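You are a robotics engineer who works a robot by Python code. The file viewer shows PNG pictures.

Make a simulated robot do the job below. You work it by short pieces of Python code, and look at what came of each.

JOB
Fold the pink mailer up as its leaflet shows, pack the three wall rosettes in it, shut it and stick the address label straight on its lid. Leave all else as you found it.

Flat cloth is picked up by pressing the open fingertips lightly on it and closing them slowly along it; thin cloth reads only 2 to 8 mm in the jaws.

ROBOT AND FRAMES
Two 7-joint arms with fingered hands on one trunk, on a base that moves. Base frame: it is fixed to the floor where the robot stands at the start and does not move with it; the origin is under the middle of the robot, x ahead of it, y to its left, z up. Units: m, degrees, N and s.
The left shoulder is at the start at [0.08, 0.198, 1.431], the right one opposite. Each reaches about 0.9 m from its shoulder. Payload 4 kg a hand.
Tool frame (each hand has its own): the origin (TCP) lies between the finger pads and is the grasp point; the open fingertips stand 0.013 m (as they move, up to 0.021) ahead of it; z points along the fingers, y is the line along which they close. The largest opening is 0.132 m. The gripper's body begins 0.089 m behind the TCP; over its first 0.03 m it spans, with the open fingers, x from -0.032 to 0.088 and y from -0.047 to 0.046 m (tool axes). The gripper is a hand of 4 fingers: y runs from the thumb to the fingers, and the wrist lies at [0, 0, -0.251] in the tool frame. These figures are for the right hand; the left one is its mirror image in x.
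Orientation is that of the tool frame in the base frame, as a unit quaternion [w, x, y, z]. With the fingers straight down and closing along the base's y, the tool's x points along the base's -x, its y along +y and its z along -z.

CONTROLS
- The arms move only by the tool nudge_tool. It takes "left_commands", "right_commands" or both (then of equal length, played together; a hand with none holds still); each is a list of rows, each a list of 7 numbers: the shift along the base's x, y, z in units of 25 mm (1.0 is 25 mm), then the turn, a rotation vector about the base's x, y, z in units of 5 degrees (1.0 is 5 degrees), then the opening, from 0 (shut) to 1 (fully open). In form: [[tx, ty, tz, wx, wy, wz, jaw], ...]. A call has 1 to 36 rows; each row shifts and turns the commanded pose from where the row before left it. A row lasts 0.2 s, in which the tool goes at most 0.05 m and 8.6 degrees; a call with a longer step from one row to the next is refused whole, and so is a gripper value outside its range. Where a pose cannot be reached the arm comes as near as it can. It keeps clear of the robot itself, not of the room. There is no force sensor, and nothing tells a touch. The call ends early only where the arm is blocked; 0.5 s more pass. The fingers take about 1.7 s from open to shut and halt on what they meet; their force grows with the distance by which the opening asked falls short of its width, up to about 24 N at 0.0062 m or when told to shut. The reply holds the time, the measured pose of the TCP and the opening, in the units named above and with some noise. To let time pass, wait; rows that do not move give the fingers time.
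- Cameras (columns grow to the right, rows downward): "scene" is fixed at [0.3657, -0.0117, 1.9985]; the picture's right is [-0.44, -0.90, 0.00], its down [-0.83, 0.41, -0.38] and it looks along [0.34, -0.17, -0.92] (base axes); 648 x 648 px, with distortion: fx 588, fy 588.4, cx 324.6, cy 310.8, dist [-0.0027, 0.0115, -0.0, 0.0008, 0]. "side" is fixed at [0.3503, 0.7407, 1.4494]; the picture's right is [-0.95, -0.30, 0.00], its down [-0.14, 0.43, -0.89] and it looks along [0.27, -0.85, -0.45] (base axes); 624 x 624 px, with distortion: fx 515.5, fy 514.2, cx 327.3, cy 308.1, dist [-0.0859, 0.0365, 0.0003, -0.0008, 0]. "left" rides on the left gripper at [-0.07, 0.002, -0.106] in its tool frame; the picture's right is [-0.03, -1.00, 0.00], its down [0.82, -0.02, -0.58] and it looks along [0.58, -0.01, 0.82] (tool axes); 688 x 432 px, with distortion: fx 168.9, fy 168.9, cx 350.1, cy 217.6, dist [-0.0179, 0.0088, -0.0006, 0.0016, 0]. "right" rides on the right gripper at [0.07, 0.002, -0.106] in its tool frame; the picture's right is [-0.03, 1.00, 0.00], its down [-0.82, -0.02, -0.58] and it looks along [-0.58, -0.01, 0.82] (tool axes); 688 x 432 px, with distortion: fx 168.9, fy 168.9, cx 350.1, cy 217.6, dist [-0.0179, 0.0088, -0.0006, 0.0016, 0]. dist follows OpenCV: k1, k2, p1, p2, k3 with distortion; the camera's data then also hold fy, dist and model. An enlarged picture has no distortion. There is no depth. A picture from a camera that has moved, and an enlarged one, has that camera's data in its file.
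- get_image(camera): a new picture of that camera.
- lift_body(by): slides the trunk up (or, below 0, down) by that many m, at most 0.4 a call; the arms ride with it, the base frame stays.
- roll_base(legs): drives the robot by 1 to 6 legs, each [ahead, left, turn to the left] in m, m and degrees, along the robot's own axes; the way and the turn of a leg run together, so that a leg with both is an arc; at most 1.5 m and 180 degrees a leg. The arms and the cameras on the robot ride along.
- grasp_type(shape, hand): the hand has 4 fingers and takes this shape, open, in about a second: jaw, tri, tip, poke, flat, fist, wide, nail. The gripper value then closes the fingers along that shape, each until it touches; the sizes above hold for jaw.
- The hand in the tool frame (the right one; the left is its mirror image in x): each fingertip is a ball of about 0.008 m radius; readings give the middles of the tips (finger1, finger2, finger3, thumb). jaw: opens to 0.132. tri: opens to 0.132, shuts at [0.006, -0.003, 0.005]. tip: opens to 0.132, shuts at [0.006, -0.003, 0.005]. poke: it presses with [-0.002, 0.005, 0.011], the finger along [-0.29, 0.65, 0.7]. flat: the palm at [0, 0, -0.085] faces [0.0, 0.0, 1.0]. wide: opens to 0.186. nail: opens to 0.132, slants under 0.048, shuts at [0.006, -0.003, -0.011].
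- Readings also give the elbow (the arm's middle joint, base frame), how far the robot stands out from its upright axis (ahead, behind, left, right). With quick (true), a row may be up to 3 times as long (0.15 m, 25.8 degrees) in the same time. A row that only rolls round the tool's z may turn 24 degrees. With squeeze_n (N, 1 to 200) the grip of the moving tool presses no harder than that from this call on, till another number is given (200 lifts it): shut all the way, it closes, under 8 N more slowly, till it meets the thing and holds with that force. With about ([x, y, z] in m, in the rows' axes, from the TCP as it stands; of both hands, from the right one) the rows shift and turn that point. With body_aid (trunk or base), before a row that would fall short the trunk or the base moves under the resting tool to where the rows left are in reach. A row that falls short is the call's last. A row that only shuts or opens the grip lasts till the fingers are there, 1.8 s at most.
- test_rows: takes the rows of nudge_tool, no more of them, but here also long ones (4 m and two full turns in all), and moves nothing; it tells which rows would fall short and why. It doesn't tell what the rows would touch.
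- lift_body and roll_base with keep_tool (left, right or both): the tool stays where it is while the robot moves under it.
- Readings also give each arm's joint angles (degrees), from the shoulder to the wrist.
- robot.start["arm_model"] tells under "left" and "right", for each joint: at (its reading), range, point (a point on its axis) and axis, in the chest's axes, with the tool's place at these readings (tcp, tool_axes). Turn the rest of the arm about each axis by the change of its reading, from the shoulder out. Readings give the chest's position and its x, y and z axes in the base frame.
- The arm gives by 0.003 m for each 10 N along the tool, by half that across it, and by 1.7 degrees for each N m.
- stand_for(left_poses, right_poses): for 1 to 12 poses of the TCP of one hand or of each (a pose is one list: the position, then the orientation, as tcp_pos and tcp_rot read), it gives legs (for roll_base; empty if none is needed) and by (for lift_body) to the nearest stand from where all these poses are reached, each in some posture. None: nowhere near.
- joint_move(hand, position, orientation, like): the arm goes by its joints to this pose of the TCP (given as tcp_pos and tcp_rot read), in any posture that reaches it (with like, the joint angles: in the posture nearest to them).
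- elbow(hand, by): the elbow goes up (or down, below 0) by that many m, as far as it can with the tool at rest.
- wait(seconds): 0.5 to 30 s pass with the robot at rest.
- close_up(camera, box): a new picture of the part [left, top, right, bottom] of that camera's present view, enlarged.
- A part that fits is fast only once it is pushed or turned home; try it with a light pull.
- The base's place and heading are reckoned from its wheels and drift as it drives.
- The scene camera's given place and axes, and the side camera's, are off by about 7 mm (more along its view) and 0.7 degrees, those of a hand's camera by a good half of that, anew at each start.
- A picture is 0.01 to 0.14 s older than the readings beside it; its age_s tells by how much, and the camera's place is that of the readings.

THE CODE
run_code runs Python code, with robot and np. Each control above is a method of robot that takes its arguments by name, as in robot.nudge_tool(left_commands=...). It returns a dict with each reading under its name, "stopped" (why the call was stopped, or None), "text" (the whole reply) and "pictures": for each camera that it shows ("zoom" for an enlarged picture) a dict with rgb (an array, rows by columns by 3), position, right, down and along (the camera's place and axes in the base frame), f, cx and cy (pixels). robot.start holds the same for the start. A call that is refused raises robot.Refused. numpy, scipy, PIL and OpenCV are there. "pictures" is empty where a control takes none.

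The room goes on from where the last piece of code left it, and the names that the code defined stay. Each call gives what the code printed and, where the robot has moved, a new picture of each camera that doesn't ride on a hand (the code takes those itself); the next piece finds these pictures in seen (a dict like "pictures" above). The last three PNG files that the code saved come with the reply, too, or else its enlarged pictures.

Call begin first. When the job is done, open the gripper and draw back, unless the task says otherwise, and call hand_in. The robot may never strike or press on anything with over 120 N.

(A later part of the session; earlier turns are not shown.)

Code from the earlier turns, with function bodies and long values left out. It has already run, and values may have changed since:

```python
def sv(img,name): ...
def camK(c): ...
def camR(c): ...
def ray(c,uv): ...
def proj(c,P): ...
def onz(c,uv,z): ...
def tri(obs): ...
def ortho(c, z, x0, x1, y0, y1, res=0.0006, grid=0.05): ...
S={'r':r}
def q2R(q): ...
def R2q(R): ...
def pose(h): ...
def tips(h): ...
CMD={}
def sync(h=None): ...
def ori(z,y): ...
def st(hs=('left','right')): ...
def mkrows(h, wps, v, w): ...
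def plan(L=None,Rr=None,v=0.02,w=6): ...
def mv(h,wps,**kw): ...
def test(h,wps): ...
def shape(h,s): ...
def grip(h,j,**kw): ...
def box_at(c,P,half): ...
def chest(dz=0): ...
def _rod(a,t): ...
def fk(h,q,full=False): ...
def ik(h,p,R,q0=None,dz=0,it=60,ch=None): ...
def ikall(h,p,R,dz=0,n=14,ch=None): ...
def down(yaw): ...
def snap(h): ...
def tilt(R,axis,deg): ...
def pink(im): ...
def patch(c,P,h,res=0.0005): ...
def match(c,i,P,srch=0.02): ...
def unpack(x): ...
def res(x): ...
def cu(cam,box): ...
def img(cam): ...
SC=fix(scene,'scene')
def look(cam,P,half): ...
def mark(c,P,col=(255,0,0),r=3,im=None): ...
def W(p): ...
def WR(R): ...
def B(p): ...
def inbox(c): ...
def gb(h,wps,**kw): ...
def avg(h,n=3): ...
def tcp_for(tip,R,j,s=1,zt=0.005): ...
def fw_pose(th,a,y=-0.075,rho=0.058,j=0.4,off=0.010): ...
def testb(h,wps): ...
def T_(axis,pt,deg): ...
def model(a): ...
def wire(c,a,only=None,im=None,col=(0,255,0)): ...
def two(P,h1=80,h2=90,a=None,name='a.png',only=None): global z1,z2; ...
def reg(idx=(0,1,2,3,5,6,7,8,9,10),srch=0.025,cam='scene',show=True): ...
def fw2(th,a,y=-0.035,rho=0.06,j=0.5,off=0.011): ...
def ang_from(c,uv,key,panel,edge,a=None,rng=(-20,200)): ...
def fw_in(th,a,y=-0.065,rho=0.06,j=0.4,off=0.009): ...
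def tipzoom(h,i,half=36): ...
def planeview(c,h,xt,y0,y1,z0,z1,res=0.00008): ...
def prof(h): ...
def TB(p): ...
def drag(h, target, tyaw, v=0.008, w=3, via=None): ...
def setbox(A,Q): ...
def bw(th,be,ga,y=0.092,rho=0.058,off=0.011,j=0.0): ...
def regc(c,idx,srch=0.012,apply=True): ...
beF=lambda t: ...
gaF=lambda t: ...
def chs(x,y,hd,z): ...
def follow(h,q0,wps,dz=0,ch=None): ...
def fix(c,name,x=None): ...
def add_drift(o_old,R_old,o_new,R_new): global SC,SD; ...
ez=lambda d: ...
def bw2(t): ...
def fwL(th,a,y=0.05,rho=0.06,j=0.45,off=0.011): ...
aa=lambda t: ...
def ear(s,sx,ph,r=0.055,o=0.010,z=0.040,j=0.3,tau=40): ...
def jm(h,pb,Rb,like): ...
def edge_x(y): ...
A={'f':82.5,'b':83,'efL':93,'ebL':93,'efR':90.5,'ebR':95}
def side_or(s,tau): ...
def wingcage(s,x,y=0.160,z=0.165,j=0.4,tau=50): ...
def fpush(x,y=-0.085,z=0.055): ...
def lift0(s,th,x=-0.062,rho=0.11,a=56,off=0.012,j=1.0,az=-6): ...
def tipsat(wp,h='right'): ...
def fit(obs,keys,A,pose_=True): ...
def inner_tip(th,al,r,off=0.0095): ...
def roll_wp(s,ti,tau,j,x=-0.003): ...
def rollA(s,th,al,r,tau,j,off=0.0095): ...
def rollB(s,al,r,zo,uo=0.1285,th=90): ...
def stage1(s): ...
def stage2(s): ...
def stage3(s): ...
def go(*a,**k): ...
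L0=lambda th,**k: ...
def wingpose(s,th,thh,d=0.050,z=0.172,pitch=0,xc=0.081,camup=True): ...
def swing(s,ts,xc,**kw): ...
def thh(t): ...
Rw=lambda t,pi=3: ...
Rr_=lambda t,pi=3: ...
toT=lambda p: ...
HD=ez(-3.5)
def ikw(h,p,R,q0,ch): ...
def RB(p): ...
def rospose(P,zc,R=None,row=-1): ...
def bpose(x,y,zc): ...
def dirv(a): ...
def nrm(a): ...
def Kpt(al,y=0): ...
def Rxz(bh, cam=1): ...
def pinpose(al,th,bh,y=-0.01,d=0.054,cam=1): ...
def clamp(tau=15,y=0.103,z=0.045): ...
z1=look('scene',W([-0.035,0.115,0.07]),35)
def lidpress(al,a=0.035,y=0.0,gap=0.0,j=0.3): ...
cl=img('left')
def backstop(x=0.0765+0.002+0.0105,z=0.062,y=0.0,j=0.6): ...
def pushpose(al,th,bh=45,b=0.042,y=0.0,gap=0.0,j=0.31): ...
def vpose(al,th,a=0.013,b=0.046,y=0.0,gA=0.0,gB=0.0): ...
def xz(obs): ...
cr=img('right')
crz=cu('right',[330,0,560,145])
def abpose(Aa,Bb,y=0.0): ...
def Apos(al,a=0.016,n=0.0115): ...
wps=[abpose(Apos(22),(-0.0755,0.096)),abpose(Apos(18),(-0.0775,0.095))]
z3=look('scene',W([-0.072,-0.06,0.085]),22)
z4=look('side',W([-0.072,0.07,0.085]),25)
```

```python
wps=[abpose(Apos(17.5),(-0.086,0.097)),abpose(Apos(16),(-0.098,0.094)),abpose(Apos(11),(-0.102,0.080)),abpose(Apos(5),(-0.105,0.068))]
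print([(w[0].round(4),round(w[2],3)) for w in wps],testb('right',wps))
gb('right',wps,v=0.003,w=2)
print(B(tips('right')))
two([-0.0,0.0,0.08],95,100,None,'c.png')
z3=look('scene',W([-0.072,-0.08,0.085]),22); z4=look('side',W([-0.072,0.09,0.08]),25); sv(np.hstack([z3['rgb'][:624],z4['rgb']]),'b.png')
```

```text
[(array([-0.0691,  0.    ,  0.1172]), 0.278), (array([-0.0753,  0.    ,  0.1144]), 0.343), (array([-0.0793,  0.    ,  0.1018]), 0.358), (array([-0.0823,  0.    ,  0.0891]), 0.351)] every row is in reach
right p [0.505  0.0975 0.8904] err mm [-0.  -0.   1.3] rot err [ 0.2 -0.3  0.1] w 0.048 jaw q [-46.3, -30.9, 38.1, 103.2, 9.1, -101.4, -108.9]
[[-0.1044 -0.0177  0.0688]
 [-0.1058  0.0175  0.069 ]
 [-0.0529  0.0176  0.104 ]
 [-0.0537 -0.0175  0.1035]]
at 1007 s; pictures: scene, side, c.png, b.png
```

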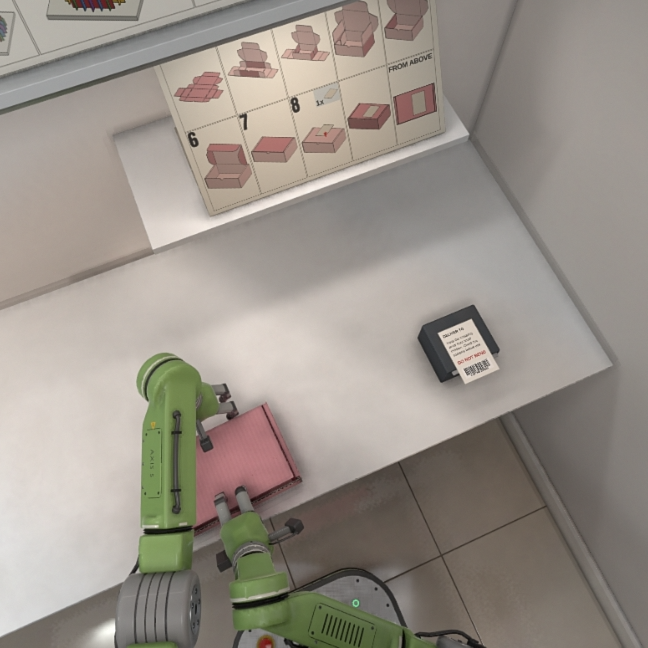

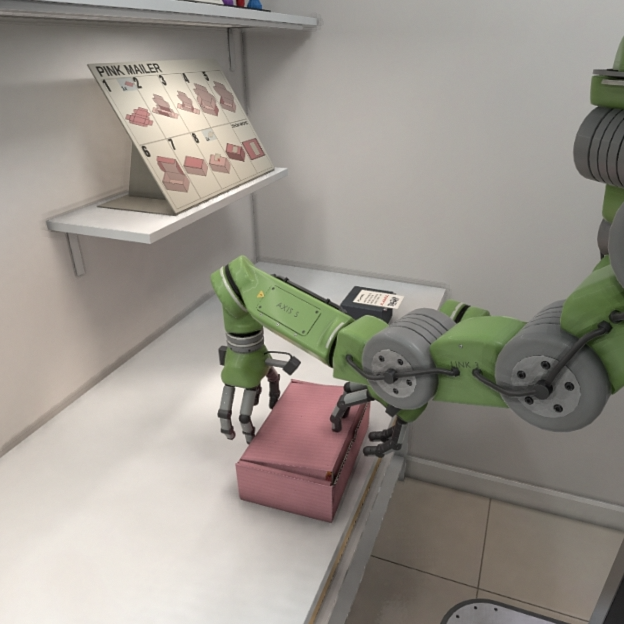

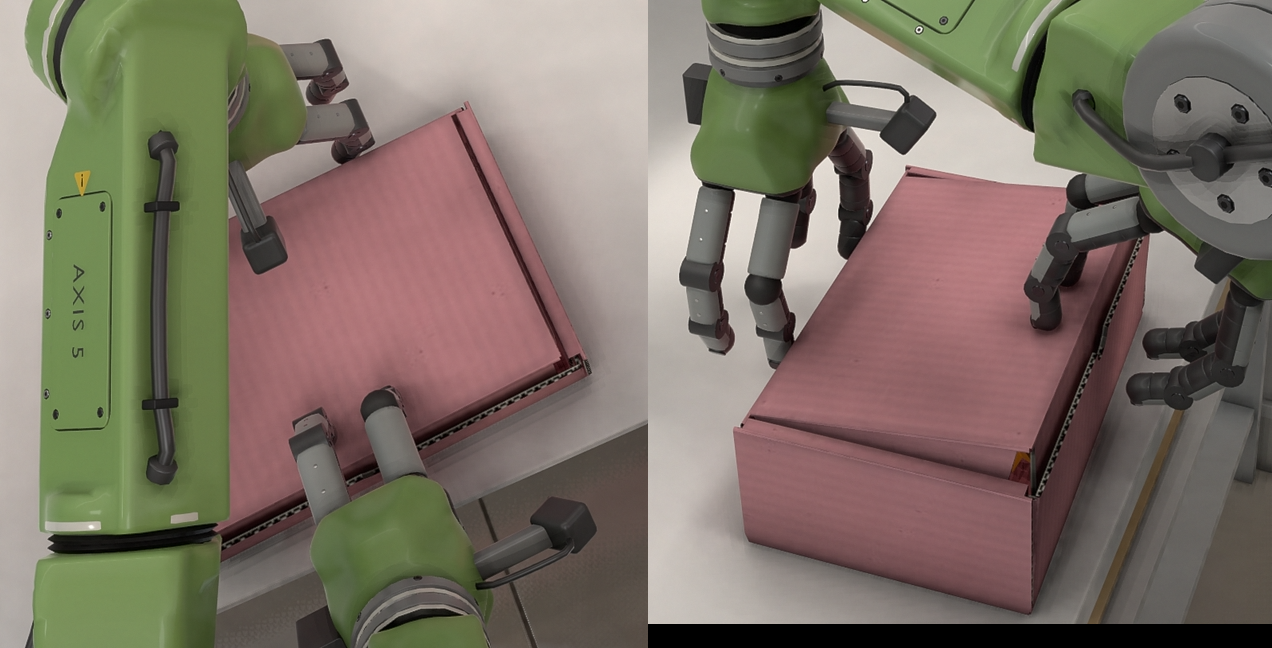

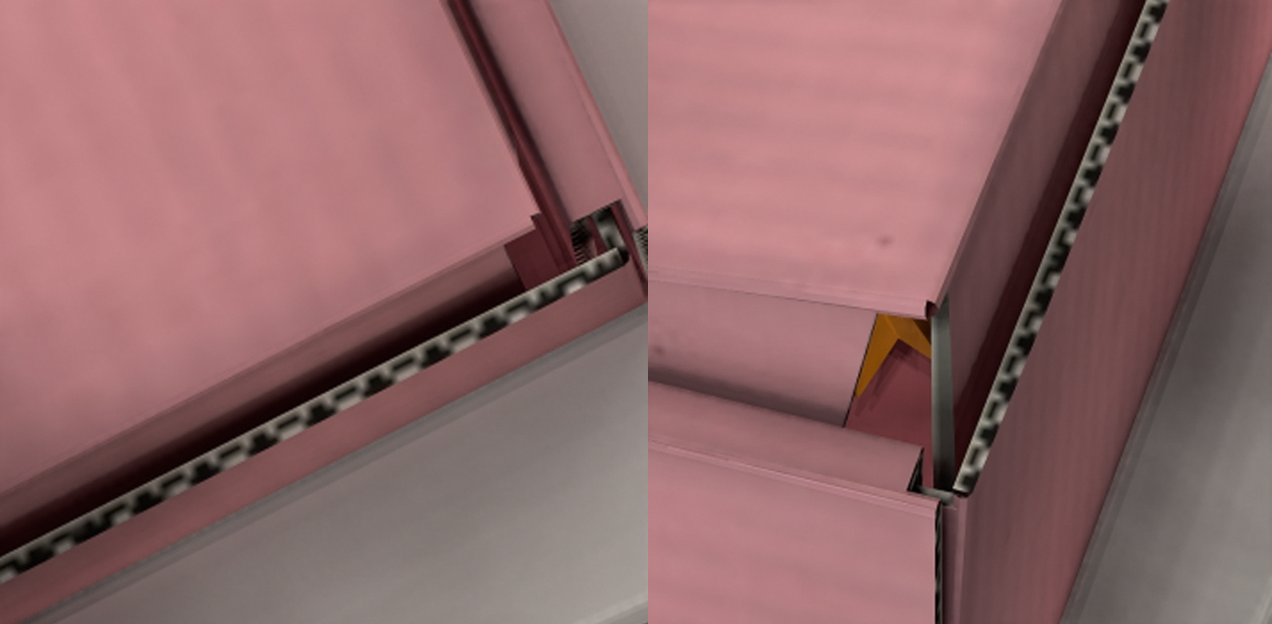

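```python
for al_,zb in ((1.5,0.060),(-0.5,0.056),(-1.8,0.053)):
    gb('right',[abpose(Apos(al_),(-0.105,zb))],v=0.002,w=2); print(B(tips('right'))[2:].mean(0))
two([-0.0,0.0,0.08],95,100,None,'c.png')
z3=look('scene',W([-0.072,-0.08,0.085]),22); z4=look('side',W([-0.072,0.09,0.08]),25); sv(np.hstack([z3['rgb'][:624],z4['rgb']]),'b.png')
```

```text
right p [0.5037 0.0981 0.8832] err mm [-0.7  0.6  2.1] rot err [-0.1 -0.3  0.1] w 0.0462 jaw q [-46.9, -30.8, 37.0, 102.6, 7.4, -99.4, -108.7]
[-0.0555  0.0003  0.0964]
right p [0.5024 0.0979 0.8787] err mm [-1.8  0.4  1.9] rot err [ 0.4 -0.1  0.1] w 0.0443 jaw q [-46.5, -30.8, 36.7, 102.4, 7.8, -98.8, -109.0]
[-0.0565  0.      0.0912]
right p [0.5032 0.0979 0.8746] err mm [-0.9  0.4  0.8] rot err [ 0.3  0.1 -0.1] w 0.0456 jaw q [-46.5, -30.8, 36.4, 102.2, 7.4, -98.2, -109.0]
[-0.0558  0.0004  0.0883]
at 1010 s; pictures: scene, side, c.png, b.png
```

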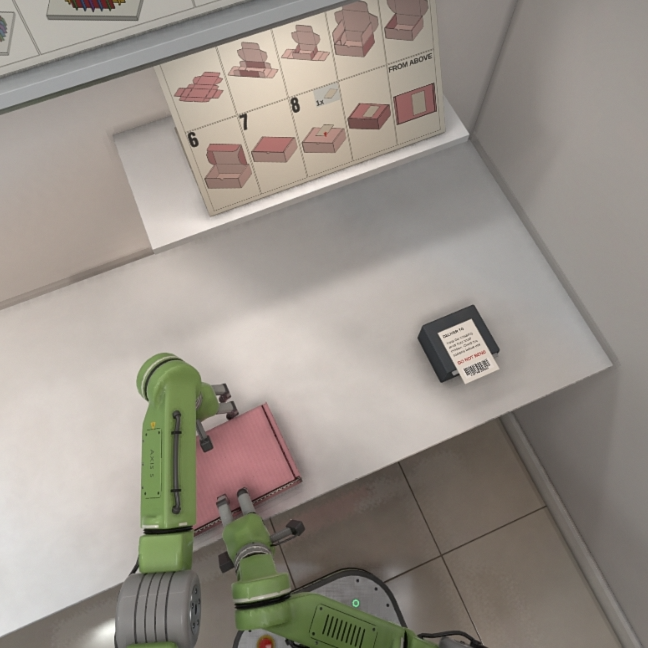

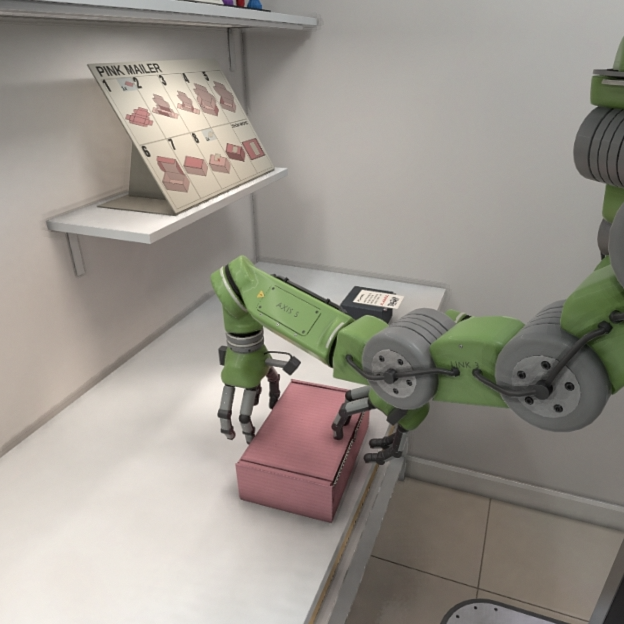

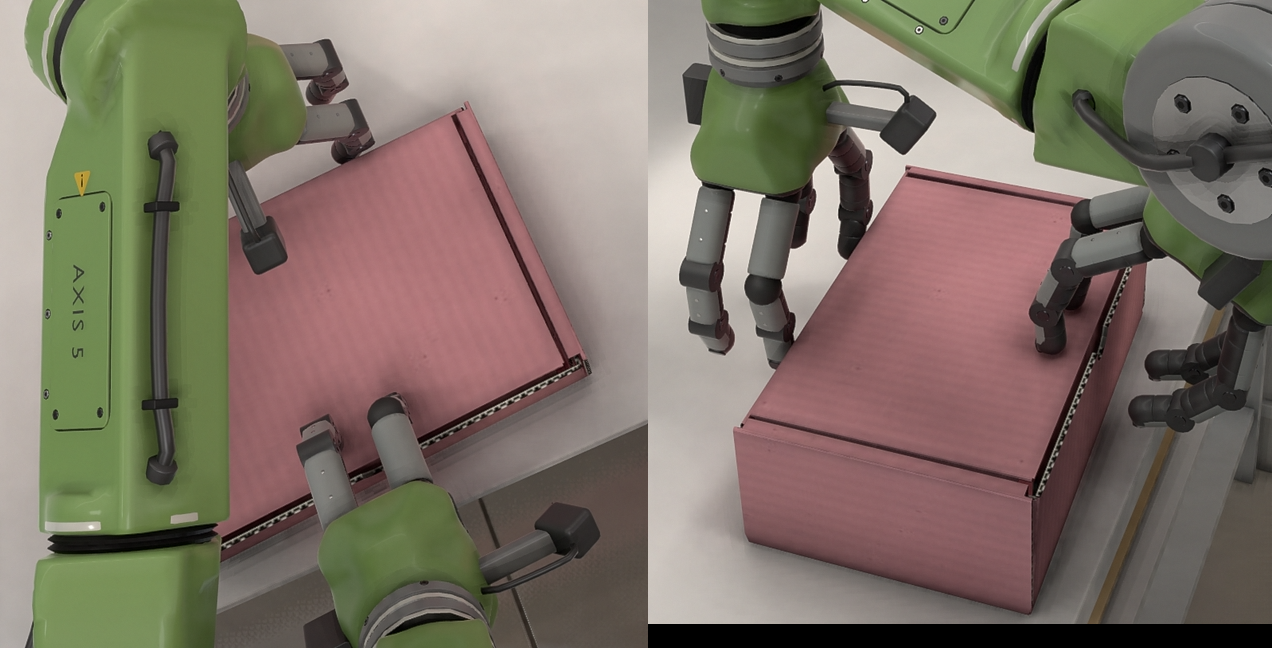

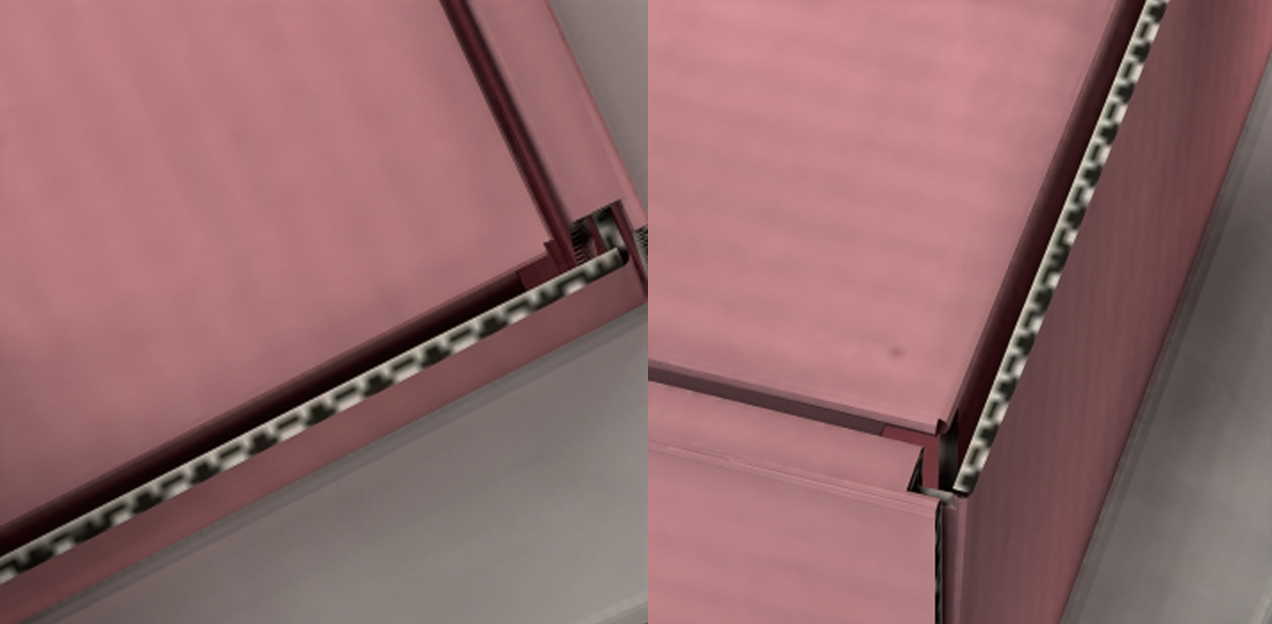

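```python
print('wall inner top',xz([(z3,(300,409)),(z4,(1060-648,205))]),'lid edge',xz([(z3,(300,372)),(z4,(1030-648,205))]))
gb('right',[abpose(Apos(-3.0),(-0.100,0.056))],v=0.002,w=2); print(B(tips('right'))[2:].mean(0))
gb('right',[abpose(Apos(-3.0),(-0.090,0.060)),abpose(Apos(-3.0),(-0.0835,0.061))],v=0.001,w=1); print(B(tips('right')))
z3=look('scene',W([-0.072,-0.08,0.085]),22); z4=look('side',W([-0.072,0.09,0.08]),25); sv(np.hstack([z3['rgb'][:624],z4['rgb']]),'b.png')
```

```text
wall inner top (array([-0.0769,  0.077 ]), array([0., 0.])) lid edge (array([-0.0726,  0.0747]), array([-0.,  0.]))
right p [0.5059 0.0977 0.8742] err mm [-0.8  0.2  0.2] rot err [ 0.1 -0.3  0.1] w 0.0362 jaw q [-45.4, -29.8, 37.3, 100.9, 10.1, -100.5, -109.5]
[-0.0567  0.0008  0.0835]
right p [0.5133 0.0982 0.8773] err mm [-1.1  0.9  1.1] rot err [0.1 0.2 0.1] w 0.0224 jaw q [-47.8, -30.7, 34.3, 102.4, 0.6, -92.1, -109.2]
[[-0.0859 -0.0164  0.0612]
 [-0.0858  0.0188  0.0622]
 [-0.0559  0.019   0.0856]
 [-0.0577 -0.0173  0.085 ]]
at 1014 s; pictures: scene, side, b.png
```

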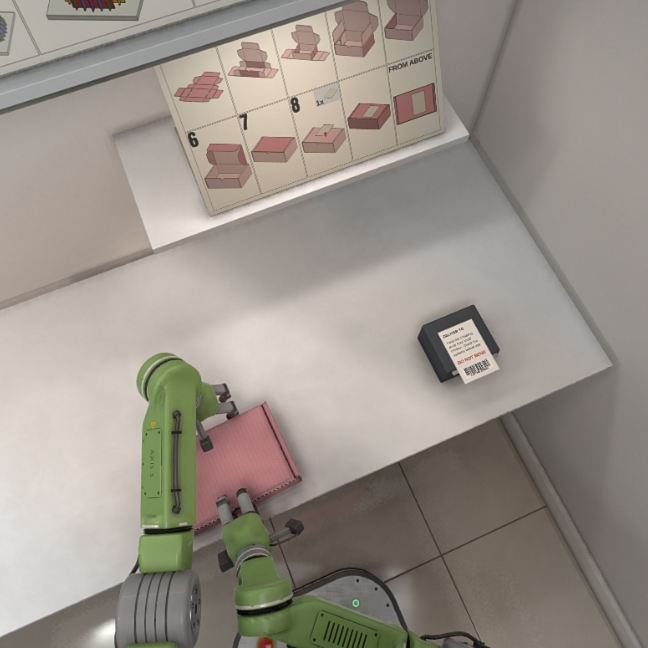

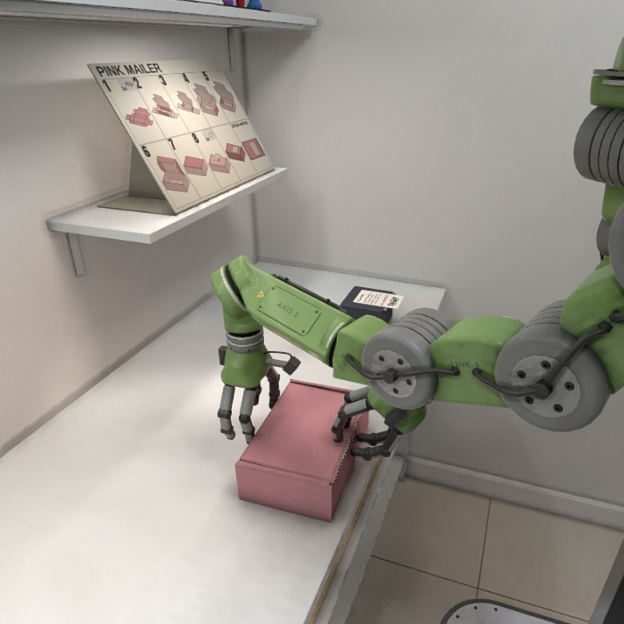

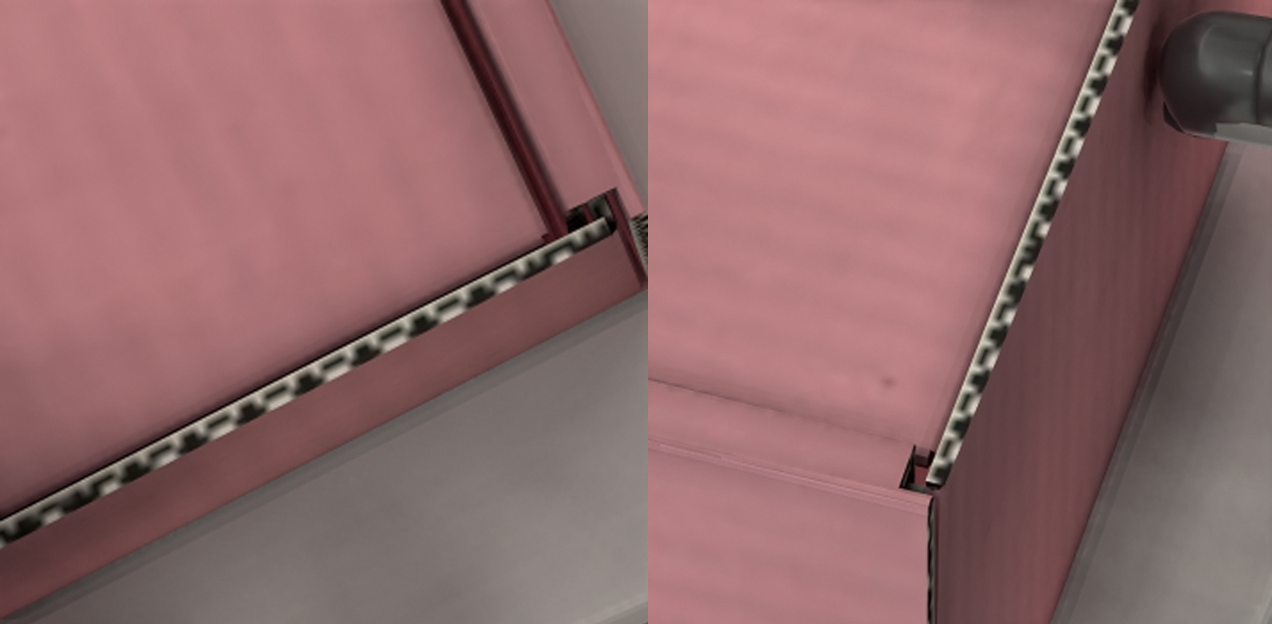

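```python
gb('right',[abpose(Apos(-3.0),(-0.095,0.060)),abpose(Apos(2),(-0.100,0.068))],v=0.002,w=2)
pr=B(CMD['right'][0])
gb('right',[(pr+[-0.01,0,0.03],None,None),(pr+[-0.02,-0.06,0.06],None,None)],v=0.012)
z3=look('scene',W([-0.072,-0.08,0.085]),22); z4=look('side',W([-0.072,0.09,0.08]),25); im1=np.hstack([z3['rgb'][:624],z4['rgb']])
gb('left',[backstop(x=0.096,z=0.068),backstop(x=0.096,z=0.12),([0.04,0.16,0.13],None,0.3),([0.0,0.27,0.13],side_or(1,15),0.3)],v=0.015)
S['r']=robot.wait(seconds=10)
z3=look('scene',W([-0.072,-0.08,0.085]),22); z4=look('side',W([-0.072,0.09,0.08]),25); sv(np.vstack([im1,np.hstack([z3['rgb'][:624],z4['rgb']])]),'b.png')
two([-0.0,0.0,0.08],85,90,None,'c.png')
```

```text
right p [0.5054 0.0989 0.8863] err mm [-1.8  1.4  0.5] rot err [ 0.  -0.   0.1] w 0.0367 jaw q [-44.8, -29.7, 39.7, 101.0, 13.1, -104.8, -109.1]
right p [0.4849 0.0387 0.9462] err mm [-1.3  0.9  0.4] rot err [ 0.1 -0.1  0.2] w 0.0367 jaw q [-36.7, -40.4, 46.5, 113.8, 21.1, -113.7, -114.4]
left p [0.5923 0.3651 0.9301] err mm [ 0.4 -1.   0.1] rot err [-0.4 -0.4 -0.2] w 0.0374 jaw q [20.8, -14.6, 70.1, 54.0, 76.8, -148.8, -40.8]
at 1034 s; pictures: scene, side, b.png, c.png
```

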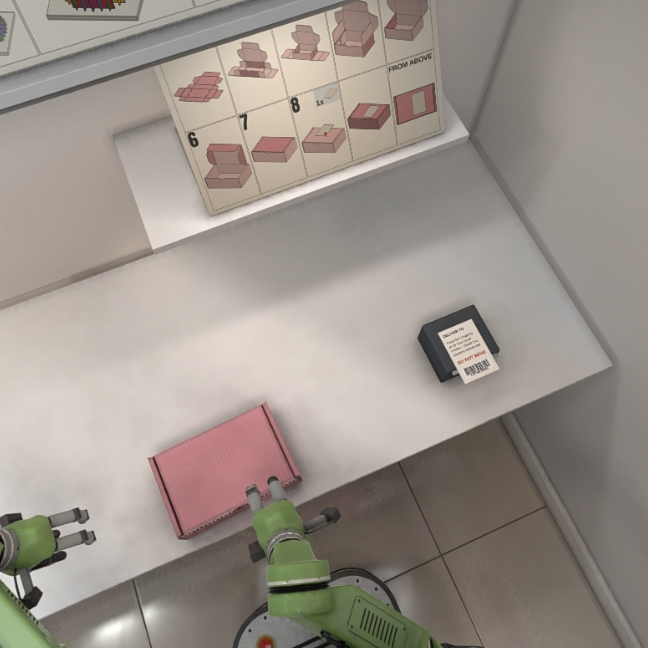

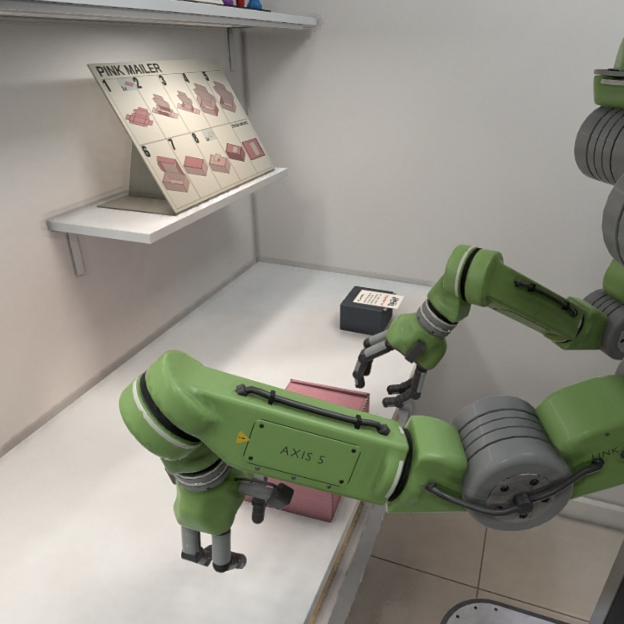

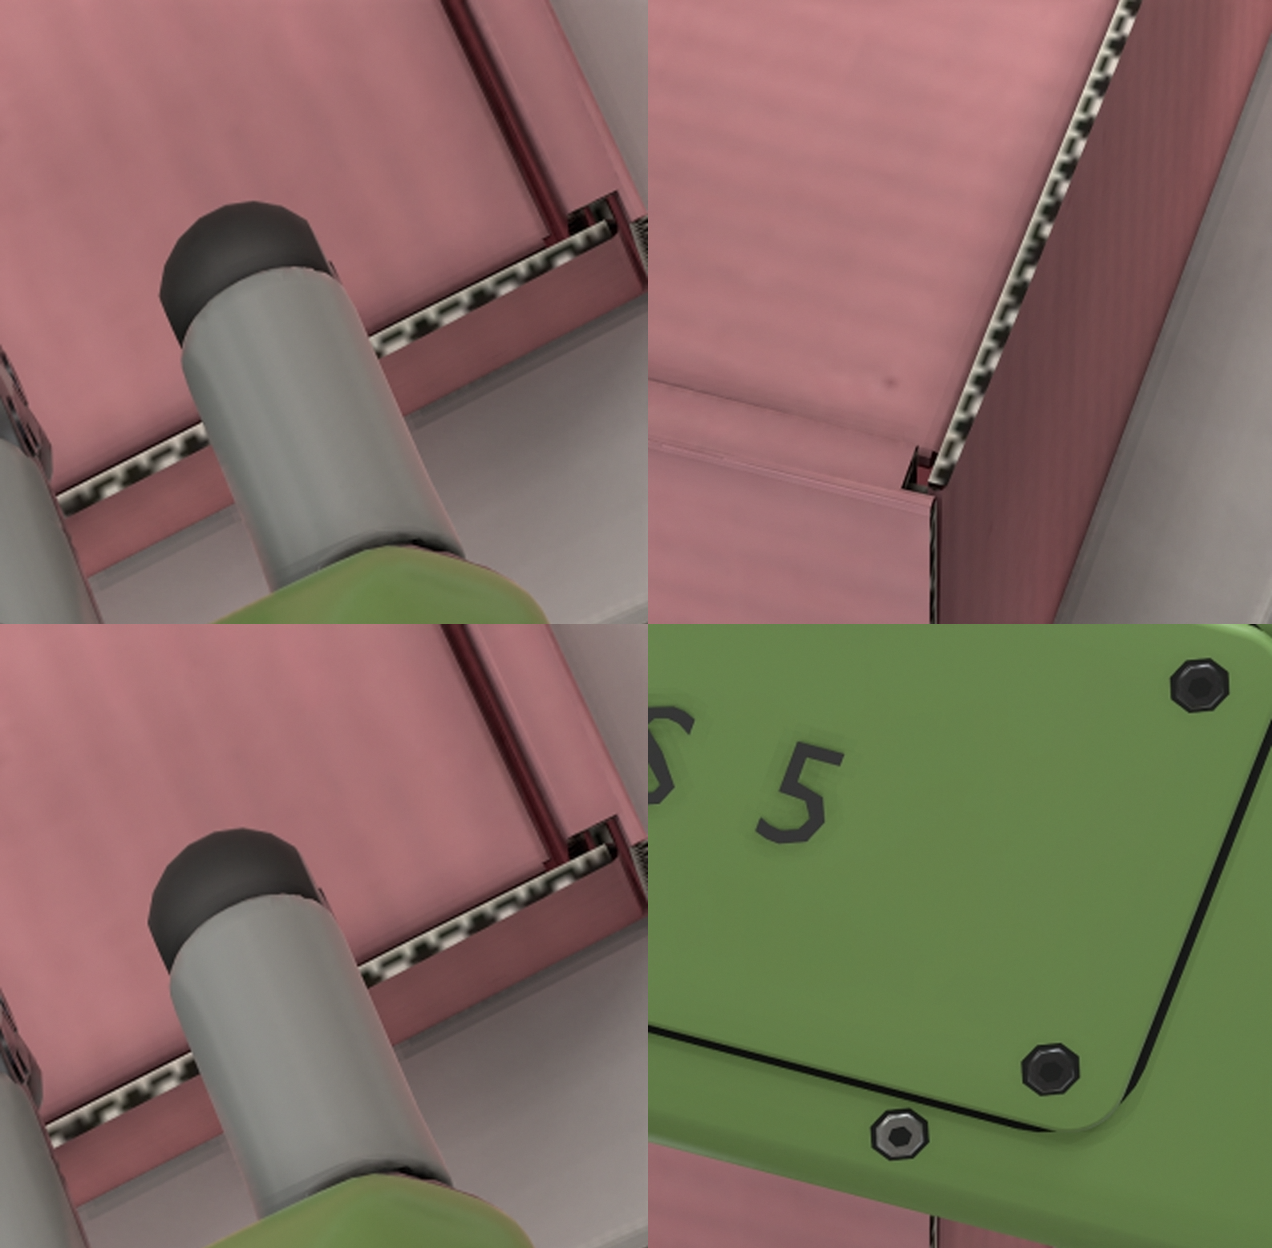

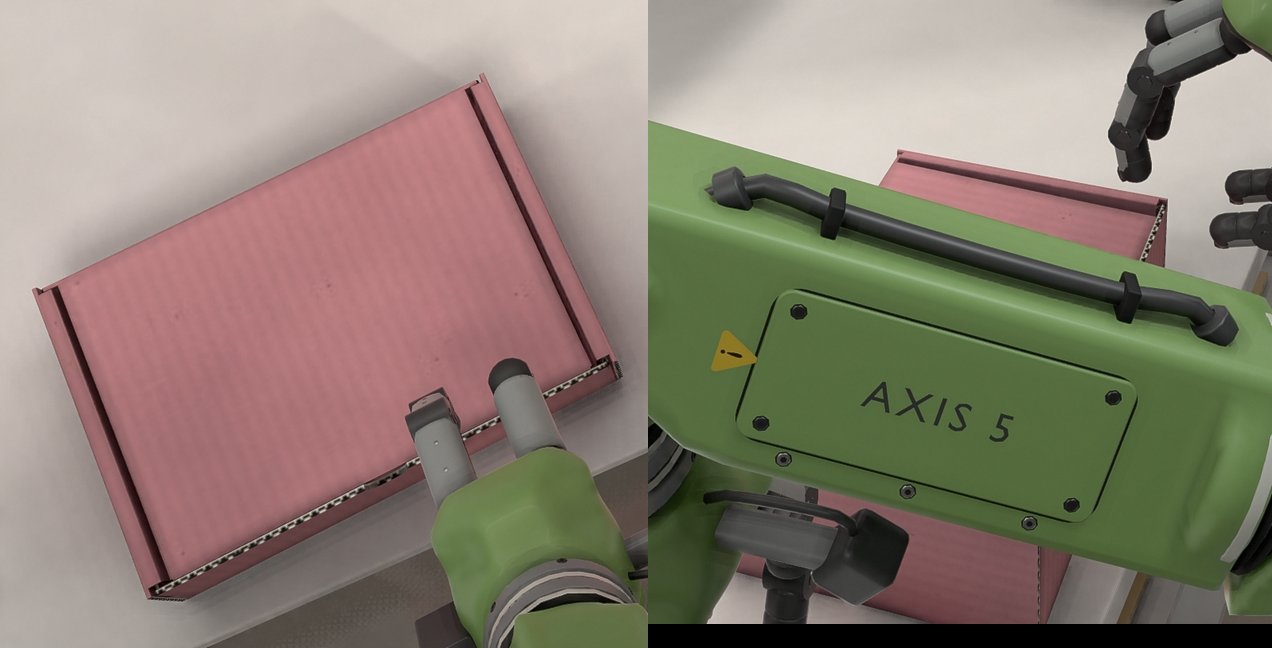

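```python
Pd=np.array([0.59,-0.435,0.865])
d1=look('scene',Pd,55); d2=look('side',Pd,42)
sv(np.hstack([d1['rgb'][:624],d2['rgb']]),'a.png')
```

```text
at 1034 s; pictures: a.png
```

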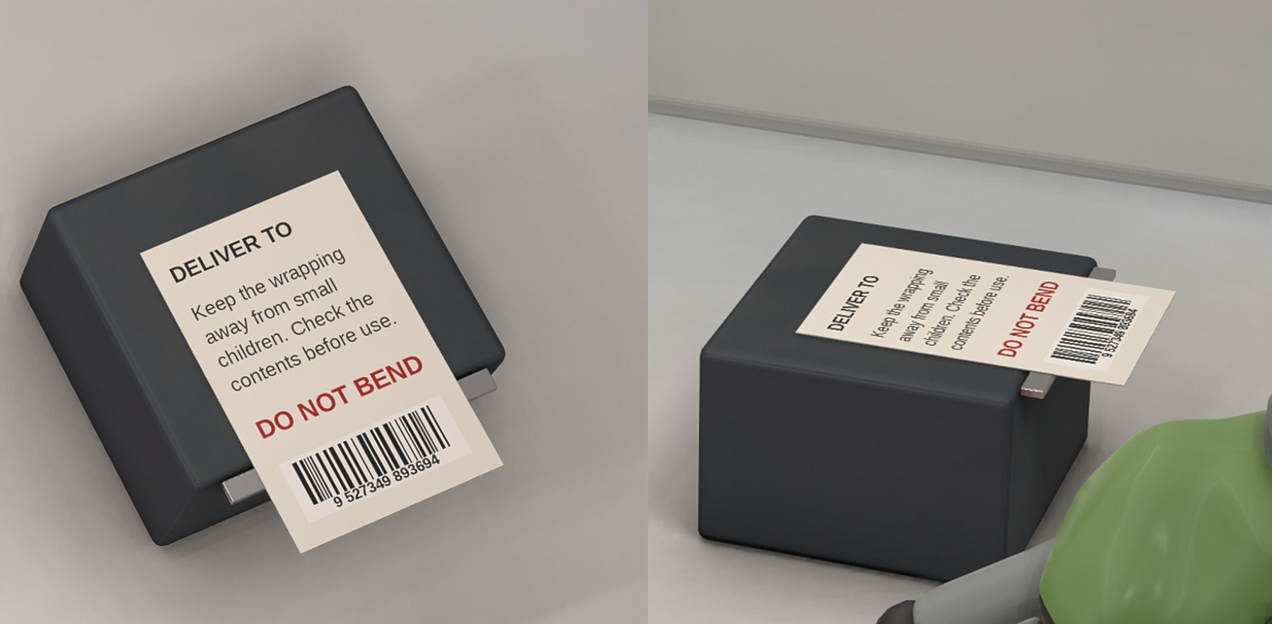

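```python
LC=[]
for a,b in [((140,252),(796,333)),((338,171),(861,243)),((503,464),(1175,292)),((300,553),(1125,386))]:
    p,r=tri([(d1,a),(d2,(b[0]-648,b[1]))]); LC.append(p); print(p.round(4),r)
LC=np.array(LC); u=(LC[0]+LC[1]-LC[2]-LC[3])/2; w=(LC[0]+LC[3]-LC[1]-LC[2])/2
print('len',np.linalg.norm(u),'wid',np.linalg.norm(w),'yaw',np.degrees(np.arctan2(u[1],u[0])),np.degrees(np.arctan2(-w[0],w[1])),'pitch',np.degrees(np.arcsin(u[2]/np.linalg.norm(u))),'centre',LC.mean(0))
print('bar',tri([(d1,(231,499)),(d2,(1043-648,390))]),tri([(d1,(496,387)),(d2,(1116-648,269))]))
print('disp corners',tri([(d1,(52,208)),(d2,(703-648,352))]),tri([(d1,(352,86)),(d2,(808-648,215))]))
A['l']=91.5;A['t']=88
obs=[(z1,'oL',2,(32,290)),(z1,'oL',1,(147,598)),(z1,'oR',1,(619,362)),(z1,'oR',2,(484,73))]
fit(obs,[],A)
```

```text
[ 0.6389 -0.3886  0.8742] [0.0005, 0.0005]
[ 0.6342 -0.4641  0.8745] [0.0, 0.0]
[ 0.5209 -0.4575  0.874 ] [0.0001, 0.0001]
[ 0.5249 -0.3814  0.8744] [0.0004, 0.0004]
len 0.11388058470582235 wid 0.07587435059254649 yaw -3.478016466107832 -3.277800311192168 pitch 0.07196130608036036 centre [ 0.5797 -0.4229  0.8743]
bar (array([ 0.5505, -0.3708,  0.8744]), [0.0007, 0.0007]) (array([ 0.5441, -0.4701,  0.874 ]), [0.0004, 0.0004])
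disp corners (array([ 0.6667, -0.3709,  0.8715]), [0.0006, 0.0006]) (array([ 0.6594, -0.4861,  0.8725]), [0.0, 0.0])
box [0.5889 0.0965 0.8   ] -0.39 {} res [2.5 2.  3.  1.6]
at 1034 s; pictures: none, as the robot has not moved
```

```python
LR=ez(-3.4); Ln=(LC[2]+LC[3])/2
def labpose(back=0.0,dz=0.0,bh=0,inset=0.011):
    R=LR*Rxz(bh); return (Ln+LR.apply([inset-back,0,dz])-R.apply([0,0,0.005]),R)
c0,C0=chest(0); print(c0)
q0=S['r']['right_joint angles']
for dx,dy,dz in [(-0.10,-0.38,-0.06),(-0.15,-0.38,-0.06),(-0.15,-0.45,-0.06),(-0.15,-0.45,-0.12),(-0.20,-0.45,-0.12),(-0.10,-0.48,-0.12)]:
    ch=(c0+C0[:,0]*dx+C0[:,1]*dy+np.array([0,0,dz]),C0); q=q0; out=[]
    for w in [labpose(0.08,0.06,30),labpose(0.06,0.0,10),labpose(0.05,0,0),labpose(0,0,0),labpose(0.03,0.04,0)]:
        q,e,pts=ik('right',w[0],w[1],q,ch=ch); out.append((np.round(q).astype(int).tolist(),round(e*1000)))
    print(dx,dy,dz,out)
```

```text
[0.098  0.1238 1.3322]
-0.1 -0.38 -0.06 [([-18, -37, 30, 122, 1, -67, -143], 0), ([-19, -27, 5, 112, -54, -23, -113], 0), ([-18, -18, -9, 110, -106, -21, -62], 0), ([-15, -10, -8, 103, -105, -17, -66], 0), ([-17, -19, -3, 113, -82, -18, -89], 0)]
-0.15 -0.38 -0.06 [([-15, -28, 31, 113, 5, -68, -147], 0), ([-15, -21, 8, 105, -43, -21, -125], 0), ([-15, -9, -10, 105, -105, -17, -66], 0), ([-13, -1, -10, 97, -107, -14, -66], 0), ([-14, -10, -4, 107, -75, -15, -98], 0)]
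-0.15 -0.45 -0.06 [([-28, -24, 32, 108, -6, -73, -132], 0), ([-29, -17, 10, 99, -56, -36, -103], 0), ([-29, -10, 0, 95, -91, -32, -71], 0), ([-25, -2, -1, 88, -94, -28, -71], 0), ([-27, -11, 5, 98, -77, -30, -88], 0)]
-0.15 -0.45 -0.12 [([-28, -23, 39, 111, 0, -85, -133], 0), ([-29, -21, 17, 106, -41, -42, -118], 0), ([-29, -15, 8, 103, -71, -33, -94], 0), ([-25, -7, 8, 96, -69, -28, -98], 0), ([-27, -15, 14, 104, -57, -33, -109], 0)]
-0.2 -0.45 -0.12 [([-24, -14, 38, 103, 3, -83, -137], 0), ([-25, -13, 18, 98, -37, -38, -124], 0), ([-25, -7, 7, 96, -69, -28, -98], 0), ([-21, 2, 6, 88, -70, -24, -99], 0), ([-23, -7, 13, 96, -54, -29, -113], 0)]
-0.1 -0.48 -0.12 [([-40, -28, 40, 115, -7, -91, -122], 0), ([-41, -26, 19, 109, -49, -53, -104], 0), ([-40, -21, 11, 105, -72, -46, -86], 0), ([-34, -14, 12, 98, -72, -39, -90], 0), ([-38, -21, 16, 106, -63, -44, -98], 0)]
at 1034 s; pictures: none, as the robot has not moved
```

```python
for uv in [(622,48),(630,70),(688,72),(655,42)]:
    o,v=ray(cl,uv); print(uv,[(o+v*(yy-o[1])/v[1]).round(3) for yy in (-0.60,-0.70)])
print('table right edge',onz(SC,(612,365),0.8),onz(SC,(470,140),0.8))
sv(img('left')['rgb'],'a.png')
```

```text
(622, 48) [array([ 0.71 , -0.6  ,  1.647]), array([ 0.725, -0.7  ,  1.737])]
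(630, 70) [array([ 0.664, -0.6  ,  1.596]), array([ 0.672, -0.7  ,  1.679])]
(688, 72) [array([ 0.645, -0.6  ,  1.507]), array([ 0.65 , -0.7  ,  1.577])]
(655, 42) [array([ 0.706, -0.6  ,  1.595]), array([ 0.721, -0.7  ,  1.678])]
table right edge [ 0.4324 -0.7008  0.8   ] [ 1.0554 -0.7432  0.8   ]
at 1034 s; pictures: a.png
```

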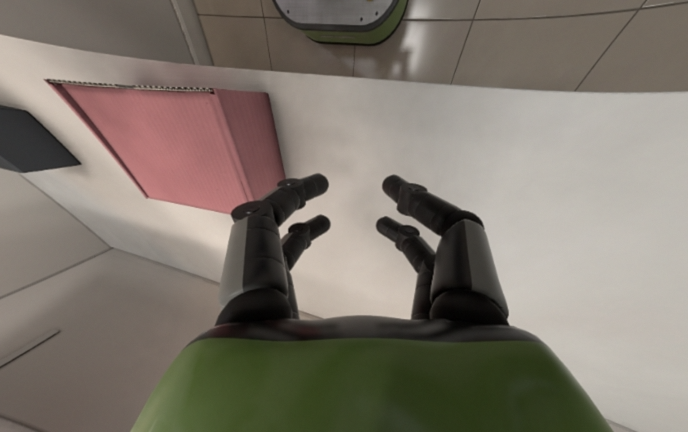

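```python
gb('right',[([-0.12,-0.09,0.20],None,0.3)],v=0.02)
gb('left',[([-0.03,0.33,0.17],side_or(1,10),0.3)],v=0.02)
S['r']=robot.roll_base(legs=[[-0.10,0,0],[0,-0.37,0]]); sync(); print(S['r']['stopped'],S['r']['robot x, y, heading'],S['r']['stands out']); st()
print(B(CMD['left'][0]))
sv(img('right')['rgb'],'a.png')
```

```text
right p [0.468  0.0089 1.0003] err mm [-0.3  1.6  0.3] rot err [ 0.  -0.   0.1] w 0.0388 jaw q [-31.6, -46.8, 54.4, 120.5, 29.1, -124.0, -114.9]
left p [0.5632 0.4271 0.9693] err mm [ 2.   0.4 -0.7] rot err [ 0.2  0.1 -0.3] w 0.0374 jaw q [27.3, -21.5, 84.2, 49.2, 76.3, -155.3, -42.9]
None [-0.0373, -0.2352, -5.9] [0.498, 0.275, 0.44, 0.343]
left p [0.4378 0.0522 0.97  ] err mm [0. 0. 0.] rot err [0. 0. 0.] w 0.0374 jaw q [27.3, -21.2, 84.1, 49.0, 76.3, -155.3, -43.0]
right p [ 0.3328 -0.3632  0.9999] err mm [0. 0. 0.] rot err [0. 0. 0.] w 0.0388 jaw q [-31.8, -43.4, 49.4, 122.9, 29.7, -125.2, -114.2]
[-0.1508 -0.0453  0.17  ]
at 1040 s; pictures: scene, side, a.png
```

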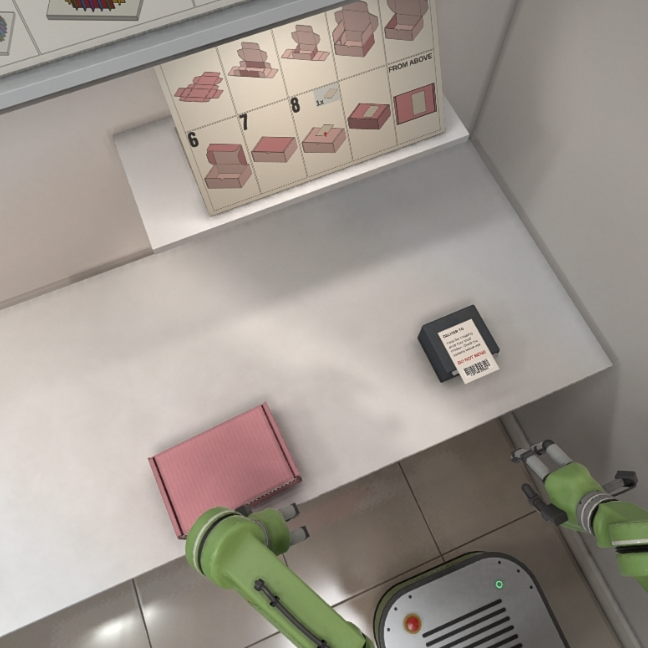

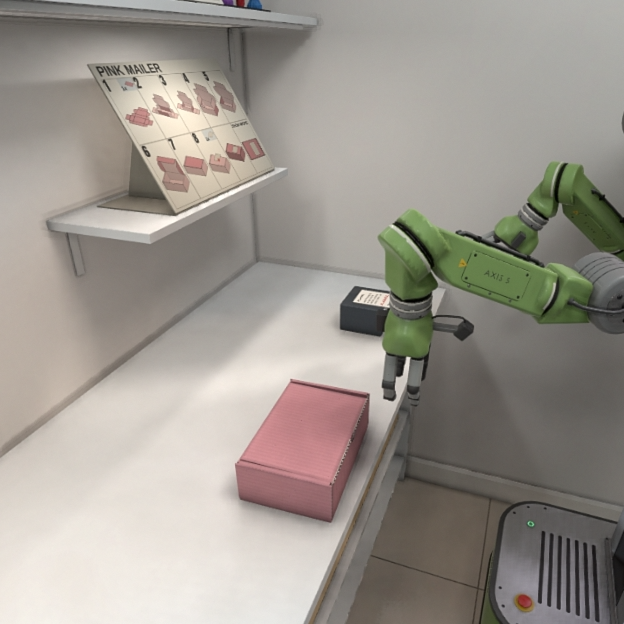

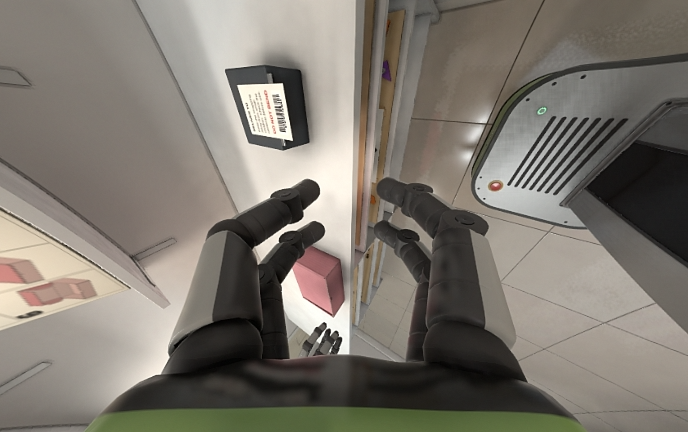

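```python
mv('left',[(np.array([0.36,0.26,0.97]),HD*down(200),0.3)],v=0.03)
p,R=labpose(0.07,0.13,45); mv('right',[(p,R,0.3)],v=0.02)
S['r']=robot.lift_body(by=-0.07); sync(); print(S['r']['stands out'],S['r']['right_elbow'])
wps=[labpose(0.07,0.03,20)+(0.3,),labpose(0.05,0.0,0)+(0.3,)]
print(test('right',wps+[labpose(0,0,0)]).split('\n')[0])
mv('right',wps,v=0.012,w=5); print(S['r']['stands out'],S['r']['right_elbow'])
c=img('right'); cz=cu('right',[230,40,470,190])
sv(np.vstack([mark(c,LC),mark(cz,LC)]),'a.png')
d1=look('scene',Ln,55); d2=look('side',Ln,42); T=tips('right')
sv(np.hstack([mark(d1,T)[:624],mark(d2,T)]),'b.png')
```

```text
left p [0.3597 0.2641 0.9698] err mm [-0.3  4.1 -0.2] rot err [-0.2  0.1 -0.1] w 0.0374 jaw q [52.7, -12.0, 77.3, 46.9, 59.8, -147.4, -60.7]
right p [ 0.4595 -0.4125  1.009 ] err mm [-0.9  3.2  1.3] rot err [-0.3 -0.1  0.1] w 0.0388 jaw q [-14.3, -26.7, 38.3, 115.5, 22.1, -99.1, -140.4]
[0.545, 0.275, 0.608, 0.28] [0.0175, -0.4389, 0.9608]
every row is in reach
right p [ 0.4795 -0.4173  0.8738] err mm [ 0.6 -0.5 -0.4] rot err [ 0.   0.3 -0.3] w 0.0389 jaw q [-16.5, -17.0, -9.8, 110.9, -106.6, -17.5, -63.8]
[0.549, 0.275, 0.608, 0.281] [-0.0675, -0.4573, 0.9422]
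at 1049 s; pictures: scene, side, a.png, b.png
```

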